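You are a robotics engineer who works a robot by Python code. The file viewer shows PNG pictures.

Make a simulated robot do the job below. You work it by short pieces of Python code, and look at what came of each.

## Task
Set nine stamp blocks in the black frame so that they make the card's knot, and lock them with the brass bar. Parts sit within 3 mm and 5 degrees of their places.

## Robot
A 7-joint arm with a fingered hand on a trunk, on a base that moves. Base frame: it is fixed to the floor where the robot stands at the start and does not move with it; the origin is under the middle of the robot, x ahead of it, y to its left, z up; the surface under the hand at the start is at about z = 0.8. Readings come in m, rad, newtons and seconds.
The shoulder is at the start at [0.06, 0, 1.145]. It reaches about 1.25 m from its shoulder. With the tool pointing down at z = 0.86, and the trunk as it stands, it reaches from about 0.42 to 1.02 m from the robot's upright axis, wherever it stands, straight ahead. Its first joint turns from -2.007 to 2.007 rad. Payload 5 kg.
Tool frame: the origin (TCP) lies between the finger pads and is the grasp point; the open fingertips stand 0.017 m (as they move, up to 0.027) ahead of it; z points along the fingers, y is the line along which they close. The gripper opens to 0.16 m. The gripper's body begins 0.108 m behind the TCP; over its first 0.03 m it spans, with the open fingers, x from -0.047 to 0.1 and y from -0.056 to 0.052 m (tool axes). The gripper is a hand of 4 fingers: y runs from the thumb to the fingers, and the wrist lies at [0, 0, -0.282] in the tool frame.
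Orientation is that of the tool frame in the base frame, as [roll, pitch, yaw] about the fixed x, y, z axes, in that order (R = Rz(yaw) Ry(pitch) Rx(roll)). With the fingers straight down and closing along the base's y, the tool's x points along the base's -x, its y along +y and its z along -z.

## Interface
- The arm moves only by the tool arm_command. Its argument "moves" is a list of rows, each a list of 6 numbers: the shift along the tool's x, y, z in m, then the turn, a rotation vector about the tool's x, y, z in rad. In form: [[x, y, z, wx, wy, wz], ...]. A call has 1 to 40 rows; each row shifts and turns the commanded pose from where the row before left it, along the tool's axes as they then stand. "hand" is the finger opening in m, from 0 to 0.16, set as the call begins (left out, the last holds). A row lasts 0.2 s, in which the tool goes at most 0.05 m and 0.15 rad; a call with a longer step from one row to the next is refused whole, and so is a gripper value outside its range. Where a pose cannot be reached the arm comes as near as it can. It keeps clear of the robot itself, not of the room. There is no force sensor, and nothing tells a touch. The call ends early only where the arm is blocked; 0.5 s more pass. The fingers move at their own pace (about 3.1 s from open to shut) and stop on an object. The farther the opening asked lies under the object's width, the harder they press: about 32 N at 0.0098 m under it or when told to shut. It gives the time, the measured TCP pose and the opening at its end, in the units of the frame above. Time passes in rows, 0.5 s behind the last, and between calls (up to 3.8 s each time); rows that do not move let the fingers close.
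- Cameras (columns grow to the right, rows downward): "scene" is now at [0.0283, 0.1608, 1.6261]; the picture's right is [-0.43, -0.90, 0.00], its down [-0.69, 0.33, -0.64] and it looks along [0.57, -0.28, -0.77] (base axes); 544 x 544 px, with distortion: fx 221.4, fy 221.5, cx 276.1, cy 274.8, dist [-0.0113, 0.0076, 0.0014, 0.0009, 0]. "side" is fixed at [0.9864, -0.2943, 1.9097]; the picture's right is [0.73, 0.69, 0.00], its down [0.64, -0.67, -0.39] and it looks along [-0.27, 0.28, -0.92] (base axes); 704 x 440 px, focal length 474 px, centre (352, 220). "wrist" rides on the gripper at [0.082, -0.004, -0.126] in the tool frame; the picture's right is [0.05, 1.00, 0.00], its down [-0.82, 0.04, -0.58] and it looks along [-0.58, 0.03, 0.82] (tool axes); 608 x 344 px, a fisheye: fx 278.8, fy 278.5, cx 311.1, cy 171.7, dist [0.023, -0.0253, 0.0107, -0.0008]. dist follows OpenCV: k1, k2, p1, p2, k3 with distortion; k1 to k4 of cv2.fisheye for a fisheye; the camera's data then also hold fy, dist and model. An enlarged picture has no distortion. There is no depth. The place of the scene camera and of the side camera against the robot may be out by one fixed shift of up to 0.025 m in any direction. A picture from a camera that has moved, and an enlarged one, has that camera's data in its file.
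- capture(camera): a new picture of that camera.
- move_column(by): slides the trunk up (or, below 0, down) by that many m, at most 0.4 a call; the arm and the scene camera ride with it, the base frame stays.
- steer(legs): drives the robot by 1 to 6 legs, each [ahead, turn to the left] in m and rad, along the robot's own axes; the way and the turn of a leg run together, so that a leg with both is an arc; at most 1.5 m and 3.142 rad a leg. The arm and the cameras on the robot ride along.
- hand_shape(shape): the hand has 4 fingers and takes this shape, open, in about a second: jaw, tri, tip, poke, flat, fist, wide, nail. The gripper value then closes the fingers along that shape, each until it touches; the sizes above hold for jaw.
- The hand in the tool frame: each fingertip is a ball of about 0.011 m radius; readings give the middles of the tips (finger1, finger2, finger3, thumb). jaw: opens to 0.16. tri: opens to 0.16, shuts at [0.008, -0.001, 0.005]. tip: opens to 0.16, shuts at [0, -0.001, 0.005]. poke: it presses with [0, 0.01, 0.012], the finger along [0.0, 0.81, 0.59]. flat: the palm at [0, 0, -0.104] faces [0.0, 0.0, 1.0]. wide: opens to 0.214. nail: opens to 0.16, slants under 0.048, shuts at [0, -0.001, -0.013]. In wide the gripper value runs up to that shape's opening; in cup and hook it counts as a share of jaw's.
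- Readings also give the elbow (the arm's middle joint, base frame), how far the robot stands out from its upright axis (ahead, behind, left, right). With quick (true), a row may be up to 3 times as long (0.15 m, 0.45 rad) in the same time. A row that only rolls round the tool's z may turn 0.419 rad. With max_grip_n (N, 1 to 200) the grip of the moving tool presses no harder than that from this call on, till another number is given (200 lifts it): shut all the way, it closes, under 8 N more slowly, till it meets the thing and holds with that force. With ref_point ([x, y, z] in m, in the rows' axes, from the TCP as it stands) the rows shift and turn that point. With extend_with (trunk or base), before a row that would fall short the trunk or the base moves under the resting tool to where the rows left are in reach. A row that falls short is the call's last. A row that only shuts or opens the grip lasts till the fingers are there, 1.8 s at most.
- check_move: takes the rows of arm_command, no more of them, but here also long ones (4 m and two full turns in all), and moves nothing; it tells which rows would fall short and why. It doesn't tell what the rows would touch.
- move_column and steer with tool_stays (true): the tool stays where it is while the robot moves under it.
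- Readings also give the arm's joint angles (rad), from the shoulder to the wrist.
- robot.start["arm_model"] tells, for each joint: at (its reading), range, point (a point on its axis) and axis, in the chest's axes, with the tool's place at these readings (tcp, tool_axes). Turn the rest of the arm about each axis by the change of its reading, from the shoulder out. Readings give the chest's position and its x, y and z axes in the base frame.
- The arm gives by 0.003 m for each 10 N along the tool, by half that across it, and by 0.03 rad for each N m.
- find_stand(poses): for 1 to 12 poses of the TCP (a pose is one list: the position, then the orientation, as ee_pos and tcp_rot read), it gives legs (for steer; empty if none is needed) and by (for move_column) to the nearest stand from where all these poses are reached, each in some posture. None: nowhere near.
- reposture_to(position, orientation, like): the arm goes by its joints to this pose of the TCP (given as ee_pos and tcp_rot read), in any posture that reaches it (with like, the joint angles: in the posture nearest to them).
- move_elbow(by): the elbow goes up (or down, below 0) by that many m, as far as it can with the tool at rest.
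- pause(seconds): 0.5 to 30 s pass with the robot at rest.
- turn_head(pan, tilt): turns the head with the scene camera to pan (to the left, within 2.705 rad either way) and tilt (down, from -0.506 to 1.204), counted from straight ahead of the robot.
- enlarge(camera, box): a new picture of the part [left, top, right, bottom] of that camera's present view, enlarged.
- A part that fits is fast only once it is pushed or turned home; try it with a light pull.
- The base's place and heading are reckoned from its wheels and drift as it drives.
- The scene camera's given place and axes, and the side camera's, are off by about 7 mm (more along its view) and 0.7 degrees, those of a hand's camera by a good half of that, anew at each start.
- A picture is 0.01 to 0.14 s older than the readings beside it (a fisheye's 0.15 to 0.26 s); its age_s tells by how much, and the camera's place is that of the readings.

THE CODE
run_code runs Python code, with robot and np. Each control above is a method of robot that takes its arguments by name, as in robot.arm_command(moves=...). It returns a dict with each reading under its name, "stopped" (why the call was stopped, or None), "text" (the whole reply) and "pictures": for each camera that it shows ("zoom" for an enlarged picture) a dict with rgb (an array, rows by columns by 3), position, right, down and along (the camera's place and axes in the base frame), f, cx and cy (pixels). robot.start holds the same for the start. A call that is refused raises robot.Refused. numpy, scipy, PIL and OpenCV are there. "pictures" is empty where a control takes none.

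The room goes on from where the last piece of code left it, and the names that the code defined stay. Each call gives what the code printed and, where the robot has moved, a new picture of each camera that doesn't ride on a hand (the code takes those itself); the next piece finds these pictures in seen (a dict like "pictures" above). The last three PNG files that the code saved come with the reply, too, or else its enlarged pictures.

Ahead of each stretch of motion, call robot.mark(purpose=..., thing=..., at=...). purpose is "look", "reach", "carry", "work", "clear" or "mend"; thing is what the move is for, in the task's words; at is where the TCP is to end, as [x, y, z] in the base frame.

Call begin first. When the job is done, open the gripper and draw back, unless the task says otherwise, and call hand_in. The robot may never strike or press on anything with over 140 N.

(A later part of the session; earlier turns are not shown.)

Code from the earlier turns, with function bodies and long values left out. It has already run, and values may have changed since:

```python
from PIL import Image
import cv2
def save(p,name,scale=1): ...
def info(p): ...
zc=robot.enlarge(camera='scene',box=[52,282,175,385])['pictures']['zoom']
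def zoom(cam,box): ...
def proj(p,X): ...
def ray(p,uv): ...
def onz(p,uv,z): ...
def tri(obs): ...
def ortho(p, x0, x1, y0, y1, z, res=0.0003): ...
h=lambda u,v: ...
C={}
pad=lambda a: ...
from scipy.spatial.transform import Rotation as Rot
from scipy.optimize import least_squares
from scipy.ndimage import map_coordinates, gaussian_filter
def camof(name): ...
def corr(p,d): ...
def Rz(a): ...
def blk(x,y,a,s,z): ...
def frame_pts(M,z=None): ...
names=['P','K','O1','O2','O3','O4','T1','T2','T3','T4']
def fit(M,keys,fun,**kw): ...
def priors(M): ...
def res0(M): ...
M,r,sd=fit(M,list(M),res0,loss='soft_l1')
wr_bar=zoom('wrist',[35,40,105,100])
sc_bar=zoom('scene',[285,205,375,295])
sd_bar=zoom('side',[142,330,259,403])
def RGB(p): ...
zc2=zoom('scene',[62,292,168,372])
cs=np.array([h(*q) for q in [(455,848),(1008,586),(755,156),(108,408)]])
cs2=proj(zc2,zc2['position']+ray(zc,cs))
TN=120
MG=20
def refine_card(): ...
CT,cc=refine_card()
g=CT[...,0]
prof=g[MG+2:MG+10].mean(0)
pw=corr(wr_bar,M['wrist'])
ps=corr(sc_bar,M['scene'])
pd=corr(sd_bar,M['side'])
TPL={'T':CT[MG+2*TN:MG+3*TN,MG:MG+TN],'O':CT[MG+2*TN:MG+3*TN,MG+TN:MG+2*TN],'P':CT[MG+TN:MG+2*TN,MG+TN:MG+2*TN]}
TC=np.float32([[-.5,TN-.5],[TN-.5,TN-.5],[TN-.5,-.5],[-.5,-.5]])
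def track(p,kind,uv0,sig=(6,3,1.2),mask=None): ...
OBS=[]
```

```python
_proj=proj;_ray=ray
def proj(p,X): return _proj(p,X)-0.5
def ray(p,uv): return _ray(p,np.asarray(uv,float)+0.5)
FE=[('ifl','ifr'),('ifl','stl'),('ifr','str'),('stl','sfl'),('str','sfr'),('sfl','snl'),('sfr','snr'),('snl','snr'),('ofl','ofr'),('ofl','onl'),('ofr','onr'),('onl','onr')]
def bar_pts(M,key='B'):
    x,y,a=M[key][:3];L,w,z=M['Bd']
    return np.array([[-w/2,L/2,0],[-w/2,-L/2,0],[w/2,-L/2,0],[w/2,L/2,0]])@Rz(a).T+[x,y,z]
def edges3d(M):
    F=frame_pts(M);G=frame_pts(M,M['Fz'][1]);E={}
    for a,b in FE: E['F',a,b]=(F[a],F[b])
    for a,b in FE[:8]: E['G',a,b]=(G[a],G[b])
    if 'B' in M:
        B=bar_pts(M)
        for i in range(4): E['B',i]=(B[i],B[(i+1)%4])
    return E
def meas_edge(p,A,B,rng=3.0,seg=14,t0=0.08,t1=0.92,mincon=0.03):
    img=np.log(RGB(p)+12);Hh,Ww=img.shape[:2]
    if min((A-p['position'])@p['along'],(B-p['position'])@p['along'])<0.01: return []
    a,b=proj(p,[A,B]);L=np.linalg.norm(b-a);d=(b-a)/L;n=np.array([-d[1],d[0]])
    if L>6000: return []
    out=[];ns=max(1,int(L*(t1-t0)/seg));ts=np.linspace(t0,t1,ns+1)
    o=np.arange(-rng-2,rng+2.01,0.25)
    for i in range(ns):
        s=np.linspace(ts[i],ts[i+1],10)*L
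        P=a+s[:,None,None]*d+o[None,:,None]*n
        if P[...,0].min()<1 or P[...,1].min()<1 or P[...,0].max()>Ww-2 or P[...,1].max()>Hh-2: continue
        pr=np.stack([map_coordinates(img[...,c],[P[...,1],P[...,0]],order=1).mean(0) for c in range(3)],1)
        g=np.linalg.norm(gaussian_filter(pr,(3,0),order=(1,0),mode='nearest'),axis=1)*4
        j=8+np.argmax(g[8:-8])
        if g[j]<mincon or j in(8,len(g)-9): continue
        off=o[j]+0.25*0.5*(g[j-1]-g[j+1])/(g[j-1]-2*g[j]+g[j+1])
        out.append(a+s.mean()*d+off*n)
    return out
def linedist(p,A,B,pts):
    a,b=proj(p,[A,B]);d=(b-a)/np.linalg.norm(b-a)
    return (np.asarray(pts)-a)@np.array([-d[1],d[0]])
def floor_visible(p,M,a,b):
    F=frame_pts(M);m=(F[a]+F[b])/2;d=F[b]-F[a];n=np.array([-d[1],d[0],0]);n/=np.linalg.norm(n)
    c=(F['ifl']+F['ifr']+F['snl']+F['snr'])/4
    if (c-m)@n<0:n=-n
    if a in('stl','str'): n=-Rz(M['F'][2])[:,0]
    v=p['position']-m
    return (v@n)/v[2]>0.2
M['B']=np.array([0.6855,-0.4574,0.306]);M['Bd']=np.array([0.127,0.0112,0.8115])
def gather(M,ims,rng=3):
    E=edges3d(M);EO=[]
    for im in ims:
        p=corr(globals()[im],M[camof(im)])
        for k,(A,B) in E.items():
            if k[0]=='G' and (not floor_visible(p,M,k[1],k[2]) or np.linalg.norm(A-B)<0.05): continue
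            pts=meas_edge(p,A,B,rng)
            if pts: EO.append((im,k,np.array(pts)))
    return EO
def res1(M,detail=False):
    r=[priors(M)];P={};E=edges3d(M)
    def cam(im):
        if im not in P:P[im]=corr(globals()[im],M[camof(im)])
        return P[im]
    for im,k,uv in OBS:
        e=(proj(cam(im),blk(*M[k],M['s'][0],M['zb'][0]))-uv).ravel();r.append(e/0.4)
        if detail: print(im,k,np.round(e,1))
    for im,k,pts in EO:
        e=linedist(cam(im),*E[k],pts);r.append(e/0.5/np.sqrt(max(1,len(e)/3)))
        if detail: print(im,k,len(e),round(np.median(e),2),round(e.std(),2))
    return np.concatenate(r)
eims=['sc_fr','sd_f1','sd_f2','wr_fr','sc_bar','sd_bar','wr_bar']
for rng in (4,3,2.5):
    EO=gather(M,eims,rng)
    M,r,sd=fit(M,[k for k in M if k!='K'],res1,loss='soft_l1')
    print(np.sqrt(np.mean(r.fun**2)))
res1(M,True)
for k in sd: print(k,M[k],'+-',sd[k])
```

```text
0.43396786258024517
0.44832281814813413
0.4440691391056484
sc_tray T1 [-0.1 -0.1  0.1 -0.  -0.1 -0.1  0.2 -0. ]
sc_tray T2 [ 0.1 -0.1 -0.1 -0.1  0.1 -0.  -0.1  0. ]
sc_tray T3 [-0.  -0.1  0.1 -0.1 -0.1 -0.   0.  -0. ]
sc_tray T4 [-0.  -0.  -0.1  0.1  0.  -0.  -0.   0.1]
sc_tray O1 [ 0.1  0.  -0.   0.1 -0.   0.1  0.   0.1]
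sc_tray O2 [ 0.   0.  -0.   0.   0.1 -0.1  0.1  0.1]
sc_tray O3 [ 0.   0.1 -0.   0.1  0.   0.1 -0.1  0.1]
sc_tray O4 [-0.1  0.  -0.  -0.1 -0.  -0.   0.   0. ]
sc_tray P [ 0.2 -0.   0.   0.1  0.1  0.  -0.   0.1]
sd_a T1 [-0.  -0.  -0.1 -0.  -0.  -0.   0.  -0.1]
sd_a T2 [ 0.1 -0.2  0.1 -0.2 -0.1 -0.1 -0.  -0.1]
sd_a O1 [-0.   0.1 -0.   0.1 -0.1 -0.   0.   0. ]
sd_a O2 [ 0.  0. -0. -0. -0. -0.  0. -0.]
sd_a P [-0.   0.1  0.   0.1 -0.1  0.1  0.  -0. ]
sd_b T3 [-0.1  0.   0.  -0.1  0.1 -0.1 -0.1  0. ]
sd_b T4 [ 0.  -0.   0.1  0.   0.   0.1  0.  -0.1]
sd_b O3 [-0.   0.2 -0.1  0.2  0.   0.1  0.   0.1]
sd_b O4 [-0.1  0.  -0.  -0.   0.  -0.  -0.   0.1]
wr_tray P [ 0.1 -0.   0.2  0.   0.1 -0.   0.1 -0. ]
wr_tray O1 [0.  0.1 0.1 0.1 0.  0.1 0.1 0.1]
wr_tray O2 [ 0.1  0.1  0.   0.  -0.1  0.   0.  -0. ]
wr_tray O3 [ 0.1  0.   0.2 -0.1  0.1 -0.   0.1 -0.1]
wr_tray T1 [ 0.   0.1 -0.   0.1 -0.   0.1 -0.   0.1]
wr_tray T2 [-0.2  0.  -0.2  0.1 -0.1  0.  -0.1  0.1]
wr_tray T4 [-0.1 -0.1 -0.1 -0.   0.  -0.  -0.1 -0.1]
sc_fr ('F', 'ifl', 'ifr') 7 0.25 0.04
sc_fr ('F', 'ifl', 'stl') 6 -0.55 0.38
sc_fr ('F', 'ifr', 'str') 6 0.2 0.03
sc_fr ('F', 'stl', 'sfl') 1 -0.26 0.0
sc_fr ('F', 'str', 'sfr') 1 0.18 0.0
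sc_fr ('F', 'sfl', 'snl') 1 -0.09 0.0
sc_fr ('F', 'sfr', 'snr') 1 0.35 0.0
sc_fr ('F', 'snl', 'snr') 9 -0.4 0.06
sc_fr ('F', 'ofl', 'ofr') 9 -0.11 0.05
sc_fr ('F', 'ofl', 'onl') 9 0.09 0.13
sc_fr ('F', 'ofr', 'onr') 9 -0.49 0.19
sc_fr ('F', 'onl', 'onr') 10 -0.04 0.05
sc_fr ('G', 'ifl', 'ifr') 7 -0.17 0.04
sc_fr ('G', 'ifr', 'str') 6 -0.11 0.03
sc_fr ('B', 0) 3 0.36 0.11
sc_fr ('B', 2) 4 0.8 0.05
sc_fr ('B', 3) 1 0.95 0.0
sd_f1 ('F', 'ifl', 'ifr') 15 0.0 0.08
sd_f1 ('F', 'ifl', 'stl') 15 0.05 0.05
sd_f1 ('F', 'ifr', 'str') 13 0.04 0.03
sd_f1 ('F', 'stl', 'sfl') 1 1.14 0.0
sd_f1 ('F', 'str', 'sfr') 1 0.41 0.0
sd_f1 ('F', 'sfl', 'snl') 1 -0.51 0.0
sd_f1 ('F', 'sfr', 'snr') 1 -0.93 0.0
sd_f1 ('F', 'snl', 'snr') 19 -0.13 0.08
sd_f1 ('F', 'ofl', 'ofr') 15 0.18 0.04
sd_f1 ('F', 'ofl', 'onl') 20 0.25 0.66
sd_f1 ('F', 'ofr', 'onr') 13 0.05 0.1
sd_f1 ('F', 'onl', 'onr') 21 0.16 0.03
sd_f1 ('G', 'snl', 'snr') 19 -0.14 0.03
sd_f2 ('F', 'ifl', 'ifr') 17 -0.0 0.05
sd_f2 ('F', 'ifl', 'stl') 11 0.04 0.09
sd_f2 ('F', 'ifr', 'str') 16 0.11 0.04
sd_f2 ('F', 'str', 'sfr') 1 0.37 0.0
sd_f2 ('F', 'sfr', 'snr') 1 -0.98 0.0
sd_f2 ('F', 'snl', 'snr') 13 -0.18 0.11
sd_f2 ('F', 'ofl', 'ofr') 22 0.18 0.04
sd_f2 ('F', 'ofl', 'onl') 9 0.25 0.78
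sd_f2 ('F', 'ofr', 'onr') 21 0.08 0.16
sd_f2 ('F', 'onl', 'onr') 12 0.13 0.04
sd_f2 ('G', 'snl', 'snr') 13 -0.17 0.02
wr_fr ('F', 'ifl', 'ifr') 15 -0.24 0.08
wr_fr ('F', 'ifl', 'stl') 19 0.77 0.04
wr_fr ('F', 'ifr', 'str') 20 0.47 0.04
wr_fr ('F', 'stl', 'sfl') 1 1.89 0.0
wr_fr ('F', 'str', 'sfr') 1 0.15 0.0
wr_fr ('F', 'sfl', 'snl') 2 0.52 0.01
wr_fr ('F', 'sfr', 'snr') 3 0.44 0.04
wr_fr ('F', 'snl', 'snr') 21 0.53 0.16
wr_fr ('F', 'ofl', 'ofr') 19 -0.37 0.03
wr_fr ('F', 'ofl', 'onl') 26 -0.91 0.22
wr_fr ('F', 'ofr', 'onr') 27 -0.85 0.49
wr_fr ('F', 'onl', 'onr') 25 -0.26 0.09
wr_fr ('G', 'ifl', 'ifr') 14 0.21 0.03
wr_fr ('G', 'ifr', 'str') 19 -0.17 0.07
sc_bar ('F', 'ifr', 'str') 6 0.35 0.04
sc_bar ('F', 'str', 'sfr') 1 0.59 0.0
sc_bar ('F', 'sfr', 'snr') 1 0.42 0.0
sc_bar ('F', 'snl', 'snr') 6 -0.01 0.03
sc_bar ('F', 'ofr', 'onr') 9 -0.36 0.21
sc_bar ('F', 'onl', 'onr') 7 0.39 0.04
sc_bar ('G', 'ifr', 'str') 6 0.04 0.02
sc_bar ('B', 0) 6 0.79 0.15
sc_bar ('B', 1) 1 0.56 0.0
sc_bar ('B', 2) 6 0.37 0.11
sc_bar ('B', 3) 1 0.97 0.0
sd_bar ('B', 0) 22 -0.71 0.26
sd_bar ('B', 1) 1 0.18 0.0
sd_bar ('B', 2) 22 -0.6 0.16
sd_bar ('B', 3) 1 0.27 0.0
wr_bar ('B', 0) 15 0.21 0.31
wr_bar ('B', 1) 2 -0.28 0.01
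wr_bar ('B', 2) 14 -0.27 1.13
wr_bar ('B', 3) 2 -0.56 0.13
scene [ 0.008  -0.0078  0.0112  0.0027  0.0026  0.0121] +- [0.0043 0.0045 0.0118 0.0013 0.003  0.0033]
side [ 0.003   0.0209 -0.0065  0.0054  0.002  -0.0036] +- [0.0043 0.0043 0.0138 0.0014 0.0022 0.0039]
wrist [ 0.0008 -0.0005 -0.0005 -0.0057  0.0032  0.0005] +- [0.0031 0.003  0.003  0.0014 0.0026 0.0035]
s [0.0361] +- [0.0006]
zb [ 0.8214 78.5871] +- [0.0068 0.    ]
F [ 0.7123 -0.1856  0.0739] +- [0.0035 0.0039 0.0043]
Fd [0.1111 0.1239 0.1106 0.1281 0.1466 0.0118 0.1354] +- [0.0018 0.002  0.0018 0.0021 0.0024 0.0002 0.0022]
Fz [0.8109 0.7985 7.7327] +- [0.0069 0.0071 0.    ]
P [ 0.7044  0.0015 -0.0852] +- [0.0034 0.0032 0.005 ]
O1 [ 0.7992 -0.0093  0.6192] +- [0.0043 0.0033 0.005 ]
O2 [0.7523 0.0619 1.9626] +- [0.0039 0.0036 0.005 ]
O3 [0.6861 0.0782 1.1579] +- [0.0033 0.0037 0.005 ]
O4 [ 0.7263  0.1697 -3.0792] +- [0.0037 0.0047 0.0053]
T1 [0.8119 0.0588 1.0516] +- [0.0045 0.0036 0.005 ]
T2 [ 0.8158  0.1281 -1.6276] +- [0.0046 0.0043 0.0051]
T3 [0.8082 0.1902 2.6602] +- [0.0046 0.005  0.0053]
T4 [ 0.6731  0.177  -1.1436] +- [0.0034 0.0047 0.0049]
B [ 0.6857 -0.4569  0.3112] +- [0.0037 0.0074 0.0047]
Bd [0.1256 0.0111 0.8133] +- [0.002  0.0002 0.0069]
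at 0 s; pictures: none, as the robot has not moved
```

```python
M['zb']=np.array([M['zb'][0],M['zb'][0]-0.022]);M['Fz']=np.array([M['Fz'][0],M['Fz'][1],0.7935])
D0=np.diag([-1.,1,-1])
def Rpsi(psi): return Rz(psi)@D0
def Rof(r): return Rot.from_euler('xyz',r['tcp_rot']).as_matrix()
def psi_of(R):
    Q=R@D0;return np.arctan2(Q[1,0]-Q[0,1],Q[0,0]+Q[1,1])
last=robot.start
cmd={'p':np.array(last['ee_pos'],float),'R':Rof(last),'psi':psi_of(Rof(last))}
def curve(pts,rad=0.03):
    pts=[np.array(q,float) for q in pts];out=[pts[0]]
    for i in range(1,len(pts)-1):
        a,b,c=pts[i-1],pts[i],pts[i+1];la=np.linalg.norm(b-a);lc=np.linalg.norm(c-b)
        rr=rad[i-1] if np.ndim(rad) else rad
        ra=min(rr,la*(0.75 if i==1 else 0.5));rc=min(rr,lc*(0.75 if i==len(pts)-2 else 0.5))
        p0=b+(a-b)/la*ra;p2=b+(c-b)/lc*rc
        for t in np.linspace(0,1,21): out.append((1-t)**2*p0+2*t*(1-t)*b+t*t*p2)
    out.append(pts[-1]);out=np.array(out)
    s=np.r_[0,np.cumsum(np.linalg.norm(np.diff(out,axis=0),axis=1))]
    return out,s
def plan(pts,psi=None,vmax=0.04,v0=0.010,v1=0.005,acc=0.010,turn=(0,1),rad=0.03,wmax=0.13,Rend=None):
    P,s=curve([cmd['p']]+list(pts),rad);L=s[-1]
    psi0=cmd['psi'];psi=psi0 if psi is None else psi
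    R1=Rpsi(psi) if Rend is None else Rend
    T0=Rot.from_matrix(Rz(-psi0)@cmd['R']);T1=Rot.from_matrix(Rz(-psi)@R1);dT=(T0.inv()*T1).as_rotvec()
    g=np.linspace(0,1,801);S=g*L
    u=np.clip((g-turn[0])/(turn[1]-turn[0]),0,1);u=0.5*u+0.5*(3*u*u-2*u**3)
    v=np.minimum(vmax,np.minimum(np.sqrt(v0**2+2*acc*S),np.sqrt(v1**2+2*acc*(L-S))))
    dt=np.diff(S)/(0.5*(v[1:]+v[:-1]))
    dt=np.maximum(dt,np.diff(u)*np.hypot(psi-psi0,np.linalg.norm(dT))/wmax)+1e-9
    t=np.r_[0,np.cumsum(dt)];n=max(1,int(np.ceil(t[-1]-1e-3)))
    gi=np.interp(np.arange(1,n+1)/n*t[-1],t,g);ui=np.interp(gi,g,u)
    poses=[]
    for a,b in zip(gi,ui):
        q=np.array([np.interp(a*L,s,P[:,j]) for j in range(3)]) if L>1e-9 else P[0]
        ps=psi0+(psi-psi0)*b
        poses.append((q,Rz(ps)@(T0*Rot.from_rotvec(dT*b)).as_matrix(),ps))
    return poses
def rows_of(poses):
    p,R=cmd['p'],cmd['R'];rows=[]
    for q,Q,_ in poses:
        rows.append([float(x) for x in np.r_[R.T@(q-p),Rot.from_matrix(R.T@Q).as_rotvec()]]);p,R=q,Q
    return rows
LOG=[]
def report(r):
    global last
    last=r;R=Rof(r)
    print('t',r['clock'],'stopped',r['stopped'],'ee',r['ee_pos'],'err mm',np.round((np.array(r['ee_pos'])-cmd['p'])*1e3,1),'rot err mrad',np.round(Rot.from_matrix(R@cmd['R'].T).as_rotvec()*1e3,1),'w',r['grip_width'])
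    print('  tips',r['fingertips'],'q',r['joint angles'],'chest',r['chest position'])
    LOG.append((dict(cmd),{k:v for k,v in r.items() if k!='pictures'}))
def run(poses,**kw):
    r=robot.arm_command(moves=rows_of(poses),**kw)
    cmd['p'],cmd['R'],cmd['psi']=poses[-1]
    report(r);return r
tgt=np.r_[M['T2'][:2],M['zb'][0]+0.05];psi=M['T2'][2]+np.pi/2
ps=plan([tgt+[0,0,0.05],tgt],psi,vmax=0.03,rad=0.05,turn=(0,0.8))
print(len(ps),robot.check_move(moves=rows_of(ps))['text'])
robot.mark(purpose='reach',thing='teal corner stamp block',at=[float(x) for x in tgt])
r=robot.hand_shape(shape='nail');report(r)
r=run(ps,hand=0.046)
print(r['text'],list(r['pictures']))
w1=robot.capture(camera='wrist')['pictures']['wrist'];save(w1,'z0.png',2)
def zoom_at(cam,X,half,p=None):
    p=p or robot.capture(camera=cam)['pictures'][cam]
    u,v=proj(corr(p,M[cam]),X)[0];Hh,Ww=np.asarray(p['rgb']).shape[:2]
    hx,hy=(half,half*0.625) if cam=='side' else (half,half)
    return zoom(cam,[int(round(max(0,u-hx))),int(round(max(0,v-hy))),int(round(min(Ww,u+hx))),int(round(min(Hh,v+hy)))])
sc_1=zoom_at('scene',last['ee_pos'],45);save(sc_1,'z1.png',2)
wr_1=zoom_at('wrist',last['ee_pos'],90);save(wr_1,'z2.png',2)
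```

```text
12 every row is in reach
fingertips at the last pose, as now bent (base frame): [[0.792, 0.22, 0.866], [0.822, 0.218, 0.866], [0.852, 0.216, 0.866], [0.812, 0.036, 0.869]]
t 0.9 stopped None ee [0.6892, -0.038, 1.0411] err mm [0.1 0.  0. ] rot err mrad [1.2 0.  0. ] w 0.16
  tips [[0.0308, 0.1234, -0.0136], [0.0004, 0.0902, 0.0075], [-0.0302, 0.1232, -0.0147], [0.0, -0.0929, 0.0045]] q [0.375, 0.456, 0.401, 1.827, -0.218, 0.902, -1.445] chest [0.0009, 0.0004, 1.1446]
t 3.8 stopped None ee [0.8183, 0.1288, 0.8724] err mm [2.5 0.7 1. ] rot err mrad [-0.5  1.   2.2] w 0.0368
  tips [[0.0299, 0.1225, -0.0117], [0.0003, 0.0257, -0.0141], [-0.0295, 0.1215, -0.0119], [-0.0001, -0.034, -0.0122]] q [0.033, 0.88, 0.314, 1.477, -0.326, 0.838, -1.122] chest [0.0009, 0.0006, 1.1446]
clock: 3.8
ee_pos: [0.8183, 0.1288, 0.8724]
tcp_rot: [-3.141, -0.001, 3.087]
grip_width: 0.0368
shape: nail
fingertips: [[0.0299, 0.1225, -0.0117], [0.0003, 0.0257, -0.0141], [-0.0295, 0.1215, -0.0119], [-0.0001, -0.034, -0.0122]]
joint angles: [0.033, 0.88, 0.314, 1.477, -0.326, 0.838, -1.122]
elbow: [0.4713, -0.0001, 1.4307]
joints allow a turn about the tool's z of: [5.061, -2.269]
trunk travel left (down, up): [-0.5, 0.49]
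robot x, y, heading: [0.0026, -0.0042, 0.003]
stands out: [0.884, 0.31, 0.35, 0.35]
chest position: [0.0009, 0.0006, 1.1446]
chest axes: [[1.0, 0.0, -0.0001], [0.0, 1.0, -0.0002], [0.0001, 0.0002, 1.0]]
head pan, tilt: [-0.449, 0.878] []
at 4 s; pictures: scene, side, z0.png, z1.png, z2.png
```

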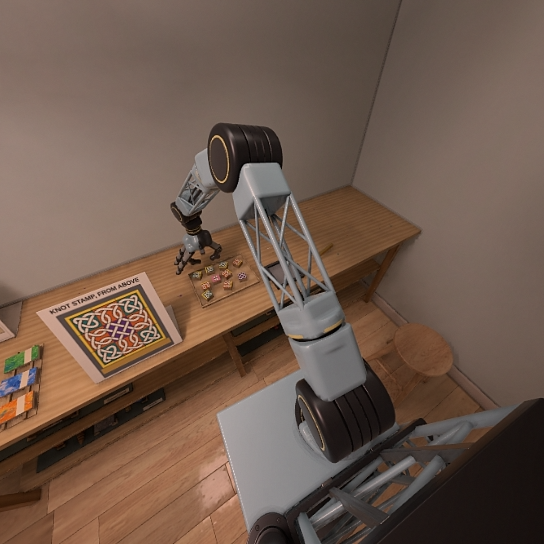

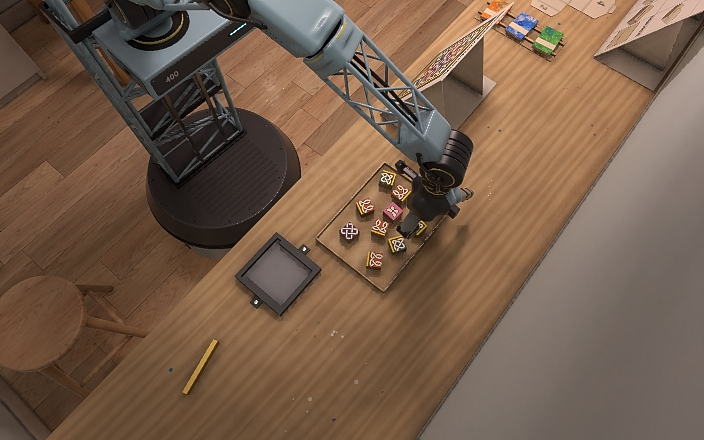

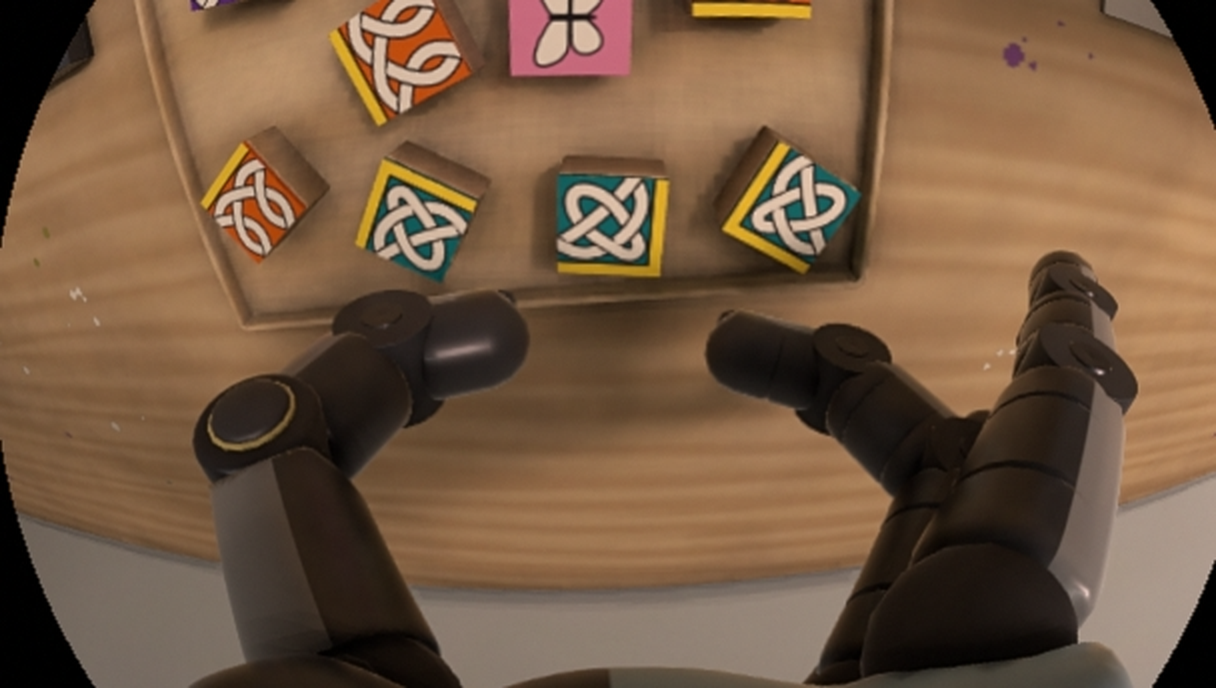

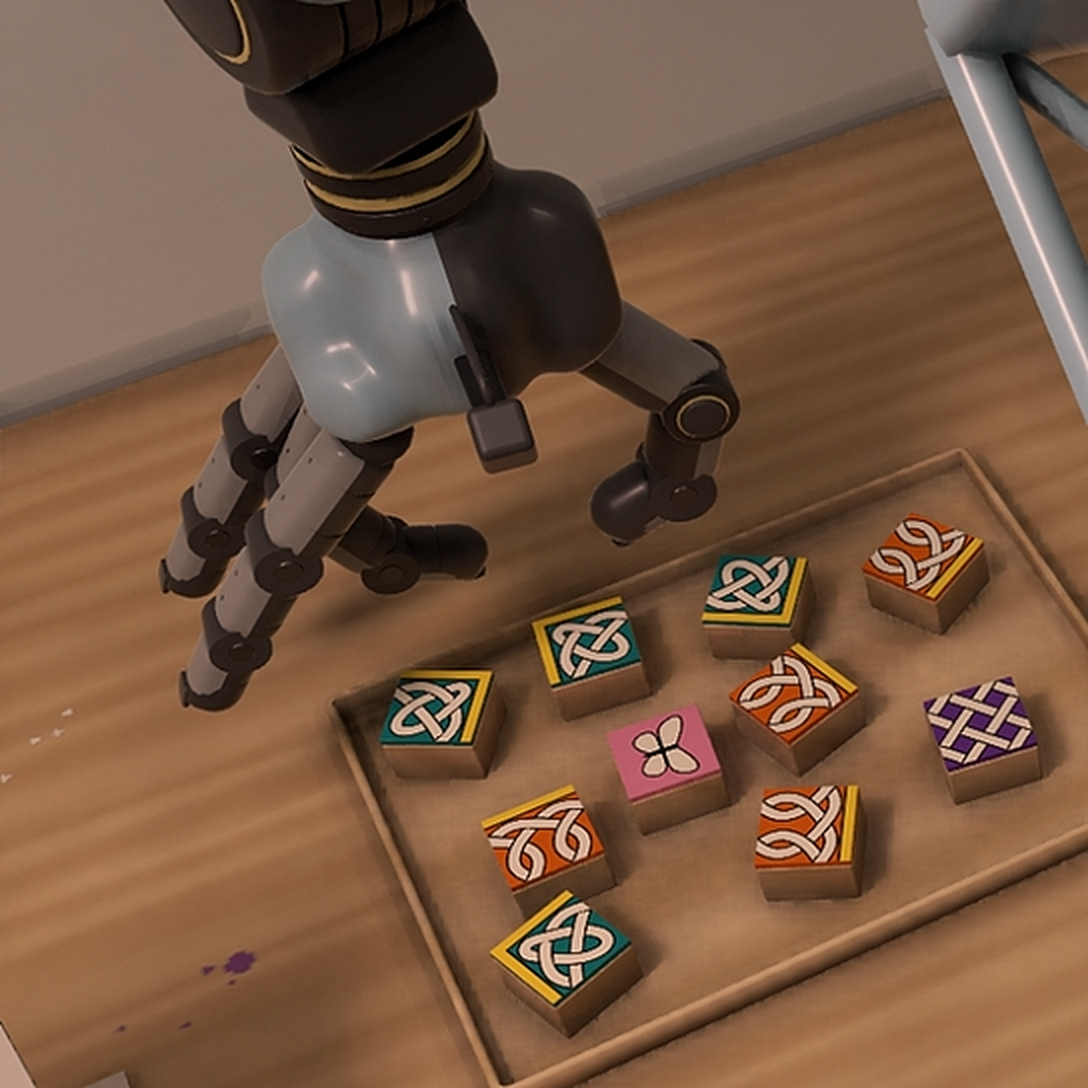

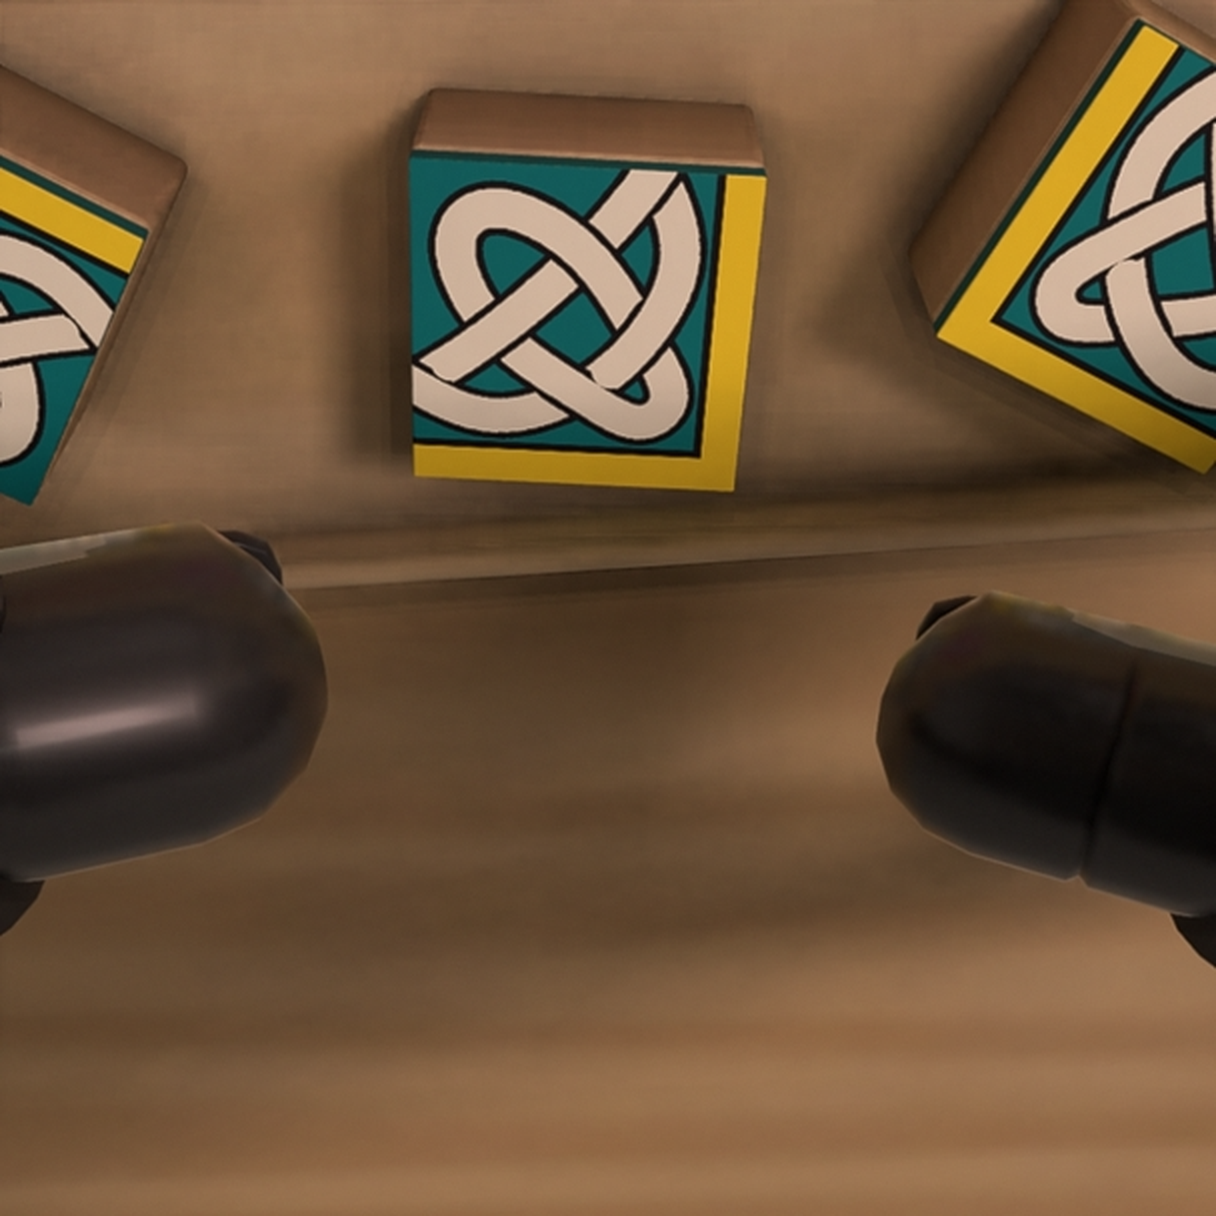

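```python
r=robot.capture(camera='wrist');print(r['text']);print([k for k in r]);print(info(r['pictures']['wrist']));print(info(w1))
w1=r['pictures']['wrist']
a=zoom('wrist',[190,125,290,225]);b=zoom('wrist',[335,130,435,230]);c=zoom('side',[380,185,497,258])
save(a,'z0.png');save(b,'z1.png');save(c,'z2.png',2)
```

```text
taken
['stopped', 'text', 'taken', 'pictures']
{'position': array([0.7378, 0.1278, 0.9973]), 'right': array([0.0011, 1.    , 0.0008]), 'down': array([ 0.8168, -0.0013,  0.577 ]), 'along': array([ 0.5769,  0.    , -0.8168]), 'f': 278.8, 'cx': 311.1, 'cy': 171.7, 'fy': 278.5, 'dist': array([ 0.023 , -0.0253,  0.0107, -0.0008]), 'model': 'fisheye', 'age_s': 0.245, 'rgb': (344, 608, 3)}
{'position': array([0.7378, 0.1278, 0.9973]), 'right': array([0.0011, 1.    , 0.0008]), 'down': array([ 0.8168, -0.0013,  0.577 ]), 'along': array([ 0.5769,  0.    , -0.8168]), 'f': 278.8, 'cx': 311.1, 'cy': 171.7, 'fy': 278.5, 'dist': array([ 0.023 , -0.0253,  0.0107, -0.0008]), 'model': 'fisheye', 'age_s': 0.245, 'rgb': (344, 608, 3)}
at 4 s; pictures: z0.png, z1.png, z2.png
```

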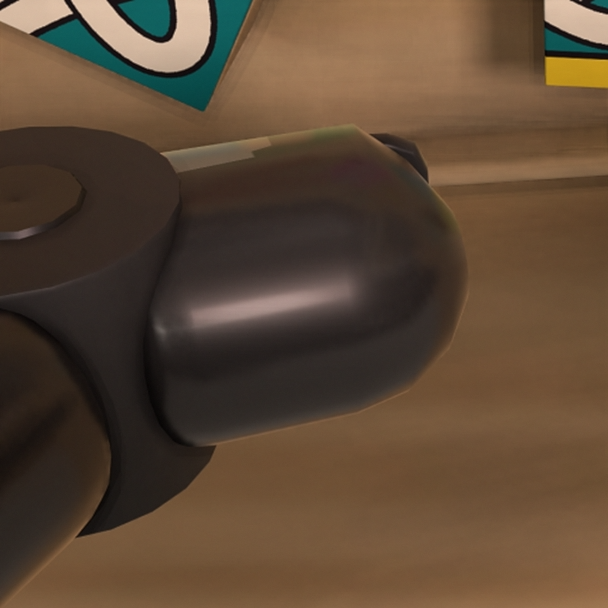

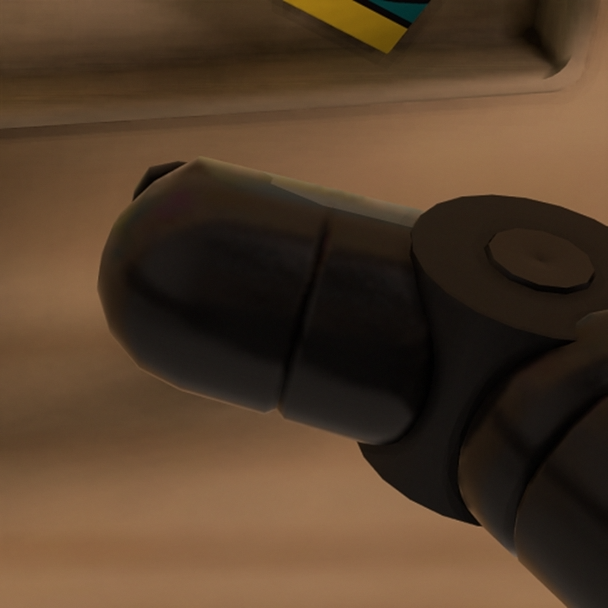

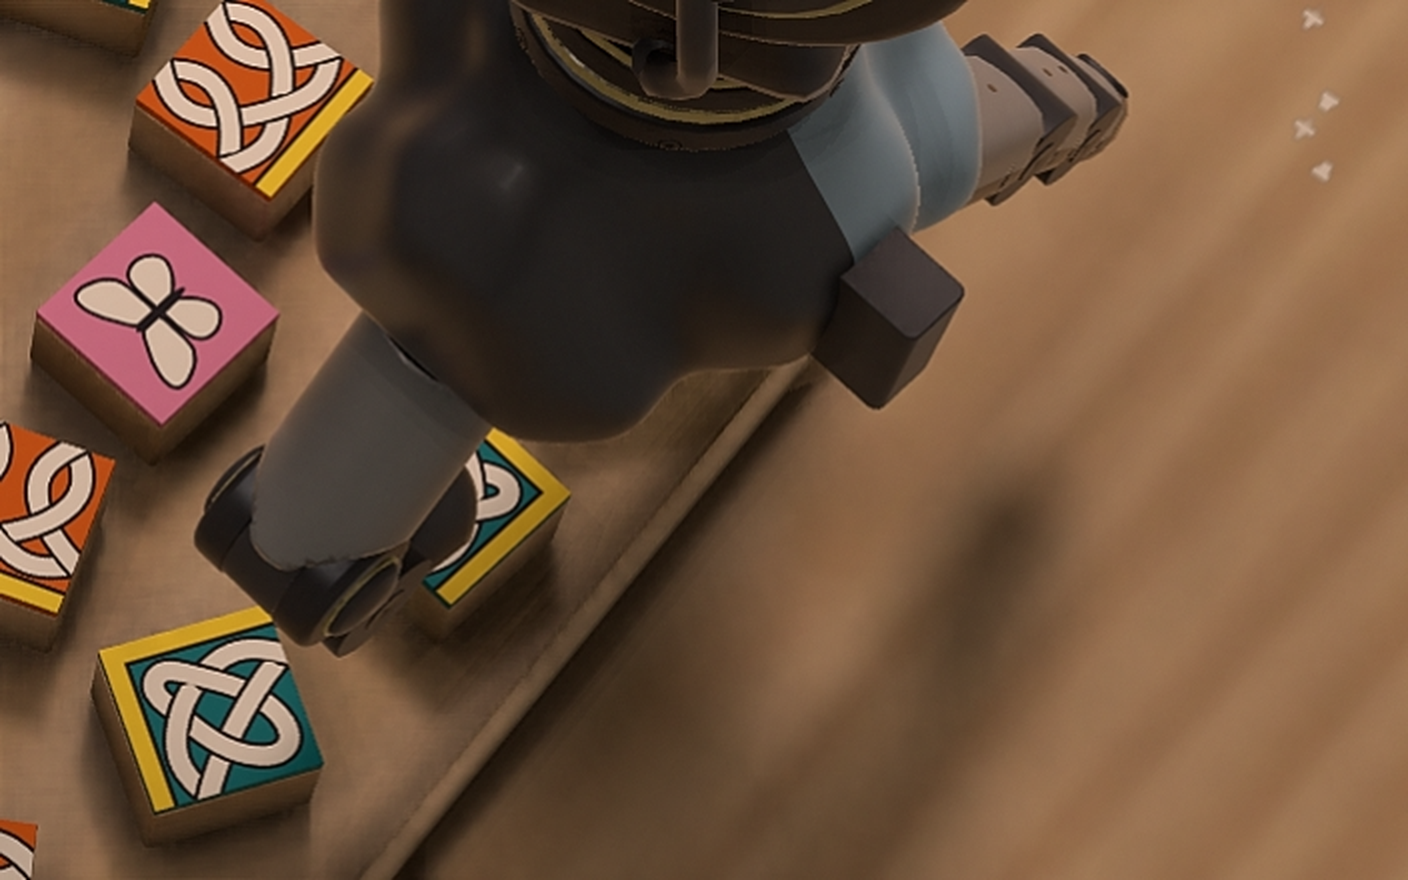

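```python
print(robot.check_move(moves=[[0,0,0,0,0,0]])['text'])
wr_2=zoom('wrist',[150,0,450,160])
def see_blocks(p,pc,keys,poses=None,minq=0.9,verbose=False):
    out={};Hh,Ww=np.asarray(p['rgb']).shape[:2]
    for k in keys:
        X=poses[k] if poses else blk(*M[k],M['s'][0],M['zb'][0])
        if ((X-pc['position'])@pc['along']).min()<0.02: continue
        uv0=proj(pc,X);c=uv0.mean(0)
        inn=c+(uv0-c)*0.7
        if inn.min()<0 or inn[:,0].max()>Ww or inn[:,1].max()>Hh: continue
        try: uv,q,wm=track(p,k[0],uv0,sig=(10,6,3,1.2))
        except Exception as e: continue
        if verbose: print(' ',k,round(q,3),round(wm,2),np.round((uv-uv0).mean(0),1))
        if q>minq: out[k]=uv
    return out
o=see_blocks(wr_2,corr(wr_2,M['wrist']),[k for k in names if k!='K'],verbose=True)
def pnp(p,o,d0):
    f=lambda d:np.concatenate([(proj(corr(p,d),blk(*M[k],M['s'][0],M['zb'][0]))-uv).ravel() for k,uv in o.items()])
    r=least_squares(f,d0,x_scale=0.001,loss='soft_l1',f_scale=0.3);return r.x,np.sqrt(np.mean(r.fun**2))
d,e=pnp(wr_2,o,M['wrist']);print(d,e,M['wrist'])
def ball_fit(p,c0,r0,angs,rad):
    pts=[]
    img=RGB(p);g=np.log(img[...,0]+10)
    for t in np.radians(angs):
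        rr=np.arange(r0-25,r0+25,0.5);P=np.array(c0)+rr[:,None]*[np.cos(t),np.sin(t)]
        pr=gaussian_filter(map_coordinates(g,[P[:,1],P[:,0]],order=1),2,order=1)
        pts.append(P[np.argmax(pr)])
    R=np.array([p['right'],p['down'],p['along']]);D=ray(p,pts)@R.T
    f=lambda X:np.linalg.norm(np.cross(D,X),axis=1)-rad
    r=least_squares(f,ray(p,c0)[0]@R.T*0.14,x_scale=0.001,loss='soft_l1',f_scale=0.0002)
    return r.x,np.round(r.fun*1e3,2)
TH=ball_fit(a,(322,272),147,np.r_[-85:-70:5,-35:80:8],0.013);FI=ball_fit(b,(222,283),124,np.r_[110:220:8,255:275:5],0.011)
Rt=Rof(last);Rc=np.array([a['right'],a['down'],a['along']]).T
for X,e in (TH,FI):
    pc=corr(a,d);Rcc=np.array([pc['right'],pc['down'],pc['along']]).T
    print(X,e,'tool(nominal)',Rt.T@Rc@X+[0.082,-0.004,-0.126],'world',pc['position']+Rcc@X)
save(wr_2,'z0.png',2)
```

```text
every row is in reach
fingertips at the last pose, as now bent (base frame): [[0.794, 0.253, 0.886], [0.819, 0.157, 0.886], [0.854, 0.249, 0.886], [0.815, 0.093, 0.885]]
  O2 0.998 0.8 [-12.9  -7.5]
  O4 0.998 0.8 [ -5.1 -11.6]
  T1 0.993 0.77 [-9.5 -2.8]
  T2 0.996 0.59 [-6.  -2.7]
  T3 0.996 0.62 [-3. -3.]
[ 0.0038 -0.0004  0.0033 -0.0067  0.001   0.0004] 0.10027035378551706 [ 0.0008 -0.0005 -0.0005 -0.0057  0.0032  0.0005]
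[-0.0367 -0.0011  0.1403] [-0.21  0.14  0.18 -0.52 -0.21 -0.03  0.01  0.19  0.11  0.07  0.09  0.25 -0.14 -0.13 -0.25  0.02 -0.05  0.1 ] tool(nominal) [ 0.     -0.0362 -0.0108] world [0.8201 0.0951 0.8796]
[0.0335 0.0025 0.1487] [ 0.03 -0.1  -0.09  0.11 -0.03 -0.03  0.17  0.    0.09  0.06 -0.05 -0.07 -0.08 -0.1   0.22  0.38 -0.14 -0.13] tool(nominal) [-0.004   0.0343 -0.0061] world [0.828  0.1653 0.875 ]
at 4 s; pictures: scene, side, z0.png
```

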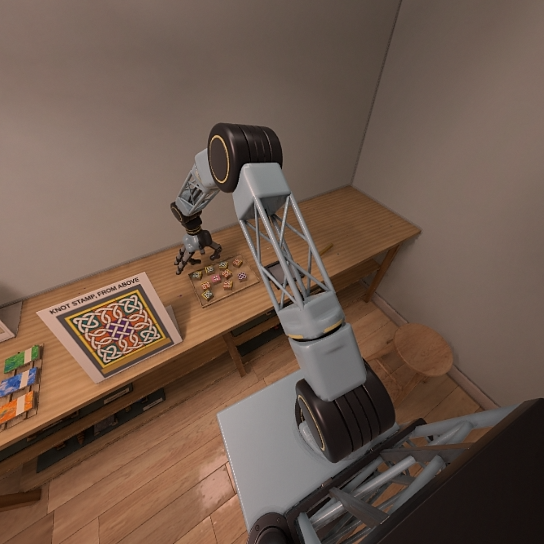

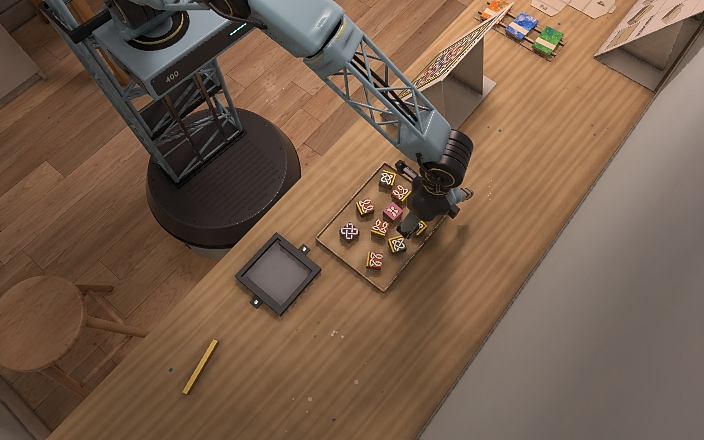

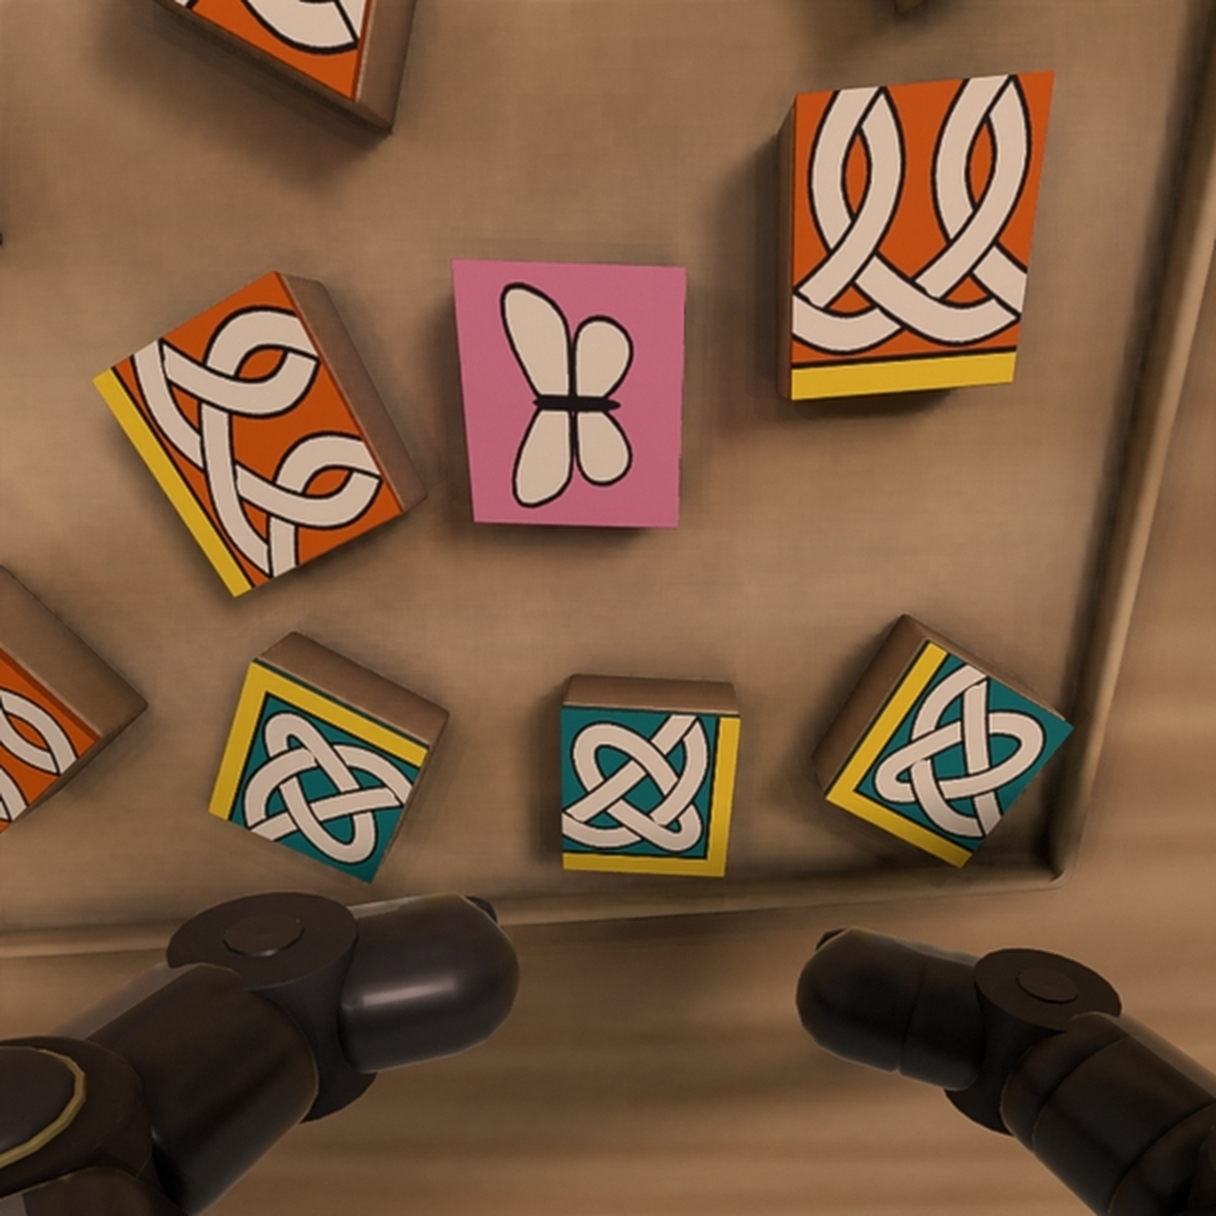

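```python
sc_1b=zoom_at('scene',last['ee_pos'],45)
o2=see_blocks(sc_1b,corr(sc_1b,M['scene']),[k for k in names if k!='K'],verbose=False)
ds,e=pnp(sc_1b,o2,M['scene']);print(ds,e,M['scene'])
ds2=least_squares(lambda t:np.concatenate([(proj(corr(sc_1b,M['scene']+np.r_[t,0,0,0]),blk(*M[k],M['s'][0],M['zb'][0]))-uv).ravel() for k,uv in o2.items()]),np.zeros(3),x_scale=0.001);print(ds2.x,np.sqrt(np.mean(ds2.fun**2)))
ds=M['scene']+np.r_[ds2.x,0,0,0]
def sil(p,c0,r0,angs,w=25,s=2):
    pts=[];g=np.log(RGB(p)[...,0]+10)
    for t in np.radians(angs):
        rr=np.arange(r0-w,r0+w,0.25);P=np.array(c0)+rr[:,None]*[np.cos(t),np.sin(t)]
        pr=gaussian_filter(map_coordinates(g,[P[:,1],P[:,0]],order=1),2*s,order=1,mode='nearest')
        pts.append(P[np.argmax(pr)])
    return np.array(pts)
S_th=[(corr(a,d),sil(a,(322,272),147,np.r_[-85:-70:5,-35:80:8])),(corr(sc_1b,ds),sil(sc_1b,(310.5,254),15.5,np.r_[130:280:10],5,1.5))]
S_fi=[(corr(b,d),sil(b,(222,283),124,np.r_[110:220:8,255:275:5])),(corr(sc_1b,ds),sil(sc_1b,(230.5,275),13.5,np.r_[-90:30:10],5,1.5))]
def ballfit2(S,X0):
    f=lambda x:np.concatenate([np.linalg.norm(np.cross(ray(p,pts),x[:3]-p['position']),axis=1)-x[3] for p,pts in S])
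    r=least_squares(f,np.r_[X0,0.012],x_scale=0.001,loss='soft_l1',f_scale=0.0002);print(np.round(r.fun*1e3,1));return r.x
th=ballfit2(S_th,[0.82,0.095,0.88]);fi=ballfit2(S_fi,[0.822,0.16,0.88]);print(th,fi,np.linalg.norm(th[:3]-fi[:3]))
pc=corr(a,d);print('cam',pc['position']);print('tool-axes rel cam',Rt.T@(th[:3]-pc['position']),Rt.T@(fi[:3]-pc['position']))
im=np.asarray(sc_1b['rgb']).copy()[200:330,170:380];im=cv2.resize(im,None,fx=6,fy=6,interpolation=cv2.INTER_CUBIC)
for S in (S_th,S_fi):
    for q in S[1][1]: cv2.circle(im,(int((q[0]-170+.5)*6),int((q[1]-200+.5)*6)),2,(0,255,0),-1)
Image.fromarray(np.clip(im*1.5,0,255).astype(np.uint8)).save('z0.png')
```

```text
[ 0.0085 -0.0075  0.0117  0.0029  0.0018  0.0127] 0.06836893470552007 [ 0.008  -0.0078  0.0112  0.0027  0.0026  0.0121]
[-0.0003 -0.0002  0.0002] 0.078738568524444
[-0.2  0.1  0.  -0.8 -0.5 -0.4 -0.3 -0.1 -0.2 -0.1 -0.   0.2 -0.1 -0.  -0.1  0.2  0.3  0.5  1.2  1.3  1.2  1.2  1.   0.7  0.3 -0.  -0.  -0.4 -0.5 -0.4 -0.5
 -0.   0.8]
[ 0.4  0.2  0.1  0.2  0.  -0.1  0.  -0.2 -0.2 -0.2 -0.4 -0.5 -0.5 -0.5  0.   0.2 -0.2 -0.1 -0.7 -0.4 -0.3 -0.2  0.2  0.4  0.6  0.9  0.9  1.2  1.3  1.2]
[0.8168 0.097  0.8839 0.0122] [0.8175 0.1609 0.8887 0.0095] 0.06401629370063852
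cam [0.7394 0.1316 0.9944]
tool-axes rel cam [-0.0793 -0.0303  0.1104] [-0.0765  0.0335  0.1056]
at 4 s; pictures: z0.png
```

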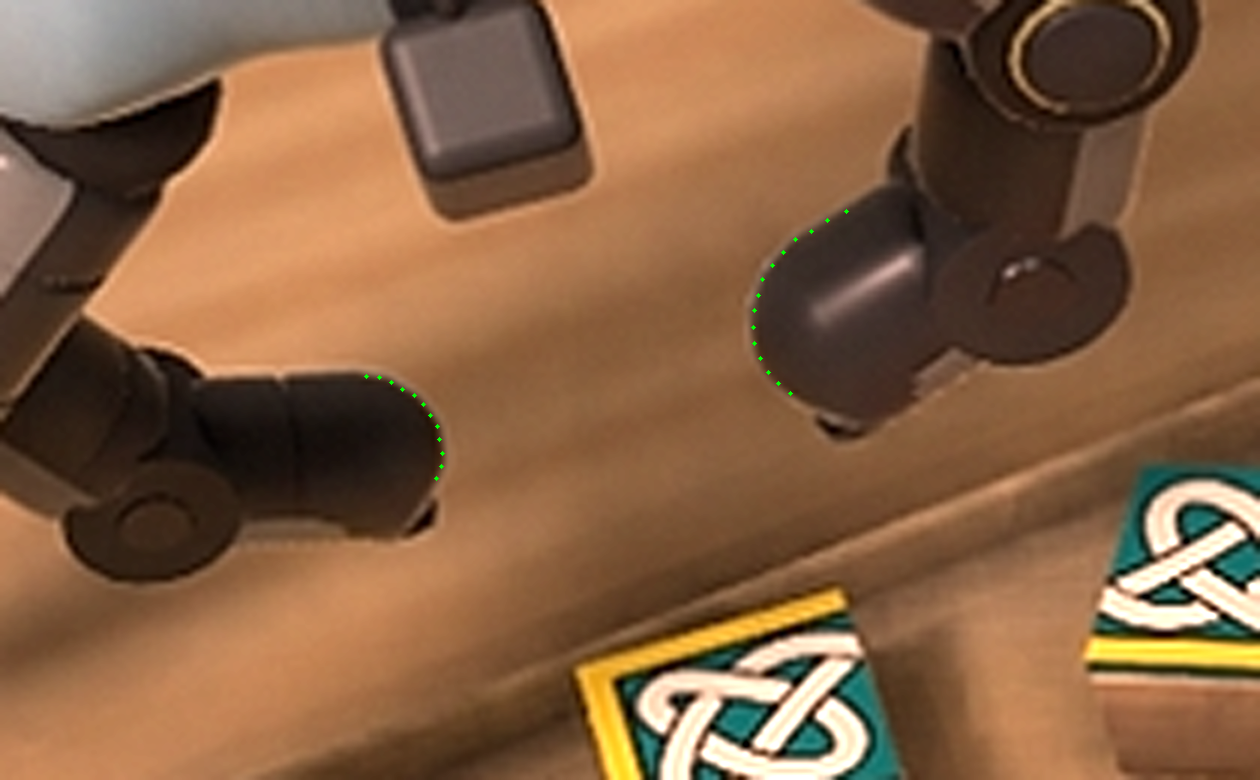

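```python
sd_2=zoom('side',[345,195,462,268])
o3=see_blocks(sd_2,corr(sd_2,M['side']),['P','O1','O2','O3','T1'],verbose=True)
uv=proj(corr(sd_2,M['side']),th[:3])[0];print(uv, 0.0122*sd_2['f']/np.linalg.norm(th[:3]-sd_2['position']))
def crop(p,c,r,k=6,gain=1.0,marks=(),name='z0.png'):
    x0,y0=int(c[0]-r),int(c[1]-r);A=np.pad(RGB(p),((2*r,2*r),(2*r,2*r),(0,0)))[y0+2*r:y0+4*r,x0+2*r:x0+4*r]
    im=np.clip(cv2.resize(A,None,fx=k,fy=k,interpolation=cv2.INTER_CUBIC)*gain,0,255).astype(np.uint8)
    for q in marks: cv2.circle(im,(int((q[0]-x0+.5)*k),int((q[1]-y0+.5)*k)),2,(0,255,0),-1)
    if name: Image.fromarray(im).save(name)
    return im
def ballsil(p,X,r,n=36):
    v=X-p['position'];dd=np.linalg.norm(v);v=v/dd;e1=np.cross(v,p['down']);e1/=np.linalg.norm(e1);e2=np.cross(v,e1)
    t=np.linspace(0,2*np.pi,n,endpoint=False);al=np.arcsin(r/dd)
    return proj(p,p['position']+np.cos(al)*v+np.sin(al)*(np.cos(t)[:,None]*e1+np.sin(t)[:,None]*e2))
crop(sd_2,uv,70,7,2.0,ballsil(corr(sd_2,M['side']),th[:3],th[3]))
# start pose tips
p0=np.array([0.6905,-0.038,1.0416]);R0=Rpsi(0.001)
ims=[]
for im,t,rad in [('sd_f1',[0,-0.093,0.004],0.013),('sc_fr',[0,-0.093,0.004],0.013),('w0',[0,-0.093,0.004],0.013),('sd_b',[-0.03,0.091,0.006],0.011),('sc_tray',[0.03,0.091,0.006],0.011),('wr_tray',[0.03,0.091,0.006],0.011)]:
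    p=corr(globals()[im],M['wrist' if im=='w0' else camof(im)]);X=p0+R0@t
    ims.append(crop(p,proj(p,X)[0],80,3,1.8,ballsil(p,X,rad),None))
Image.fromarray(np.vstack([np.hstack(ims[:3]),np.hstack(ims[3:])])).save('z1.png')
```

```text
O1 0.996 0.82 [ 0.  -0.1]
  O2 0.995 0.83 [-0.  -0.1]
  O3 0.997 0.83 [0.  0.1]
  T1 0.996 0.75 [-0. -0.]
[405.1789 178.4951] 31.3276672919455
at 4 s; pictures: z0.png, z1.png
```

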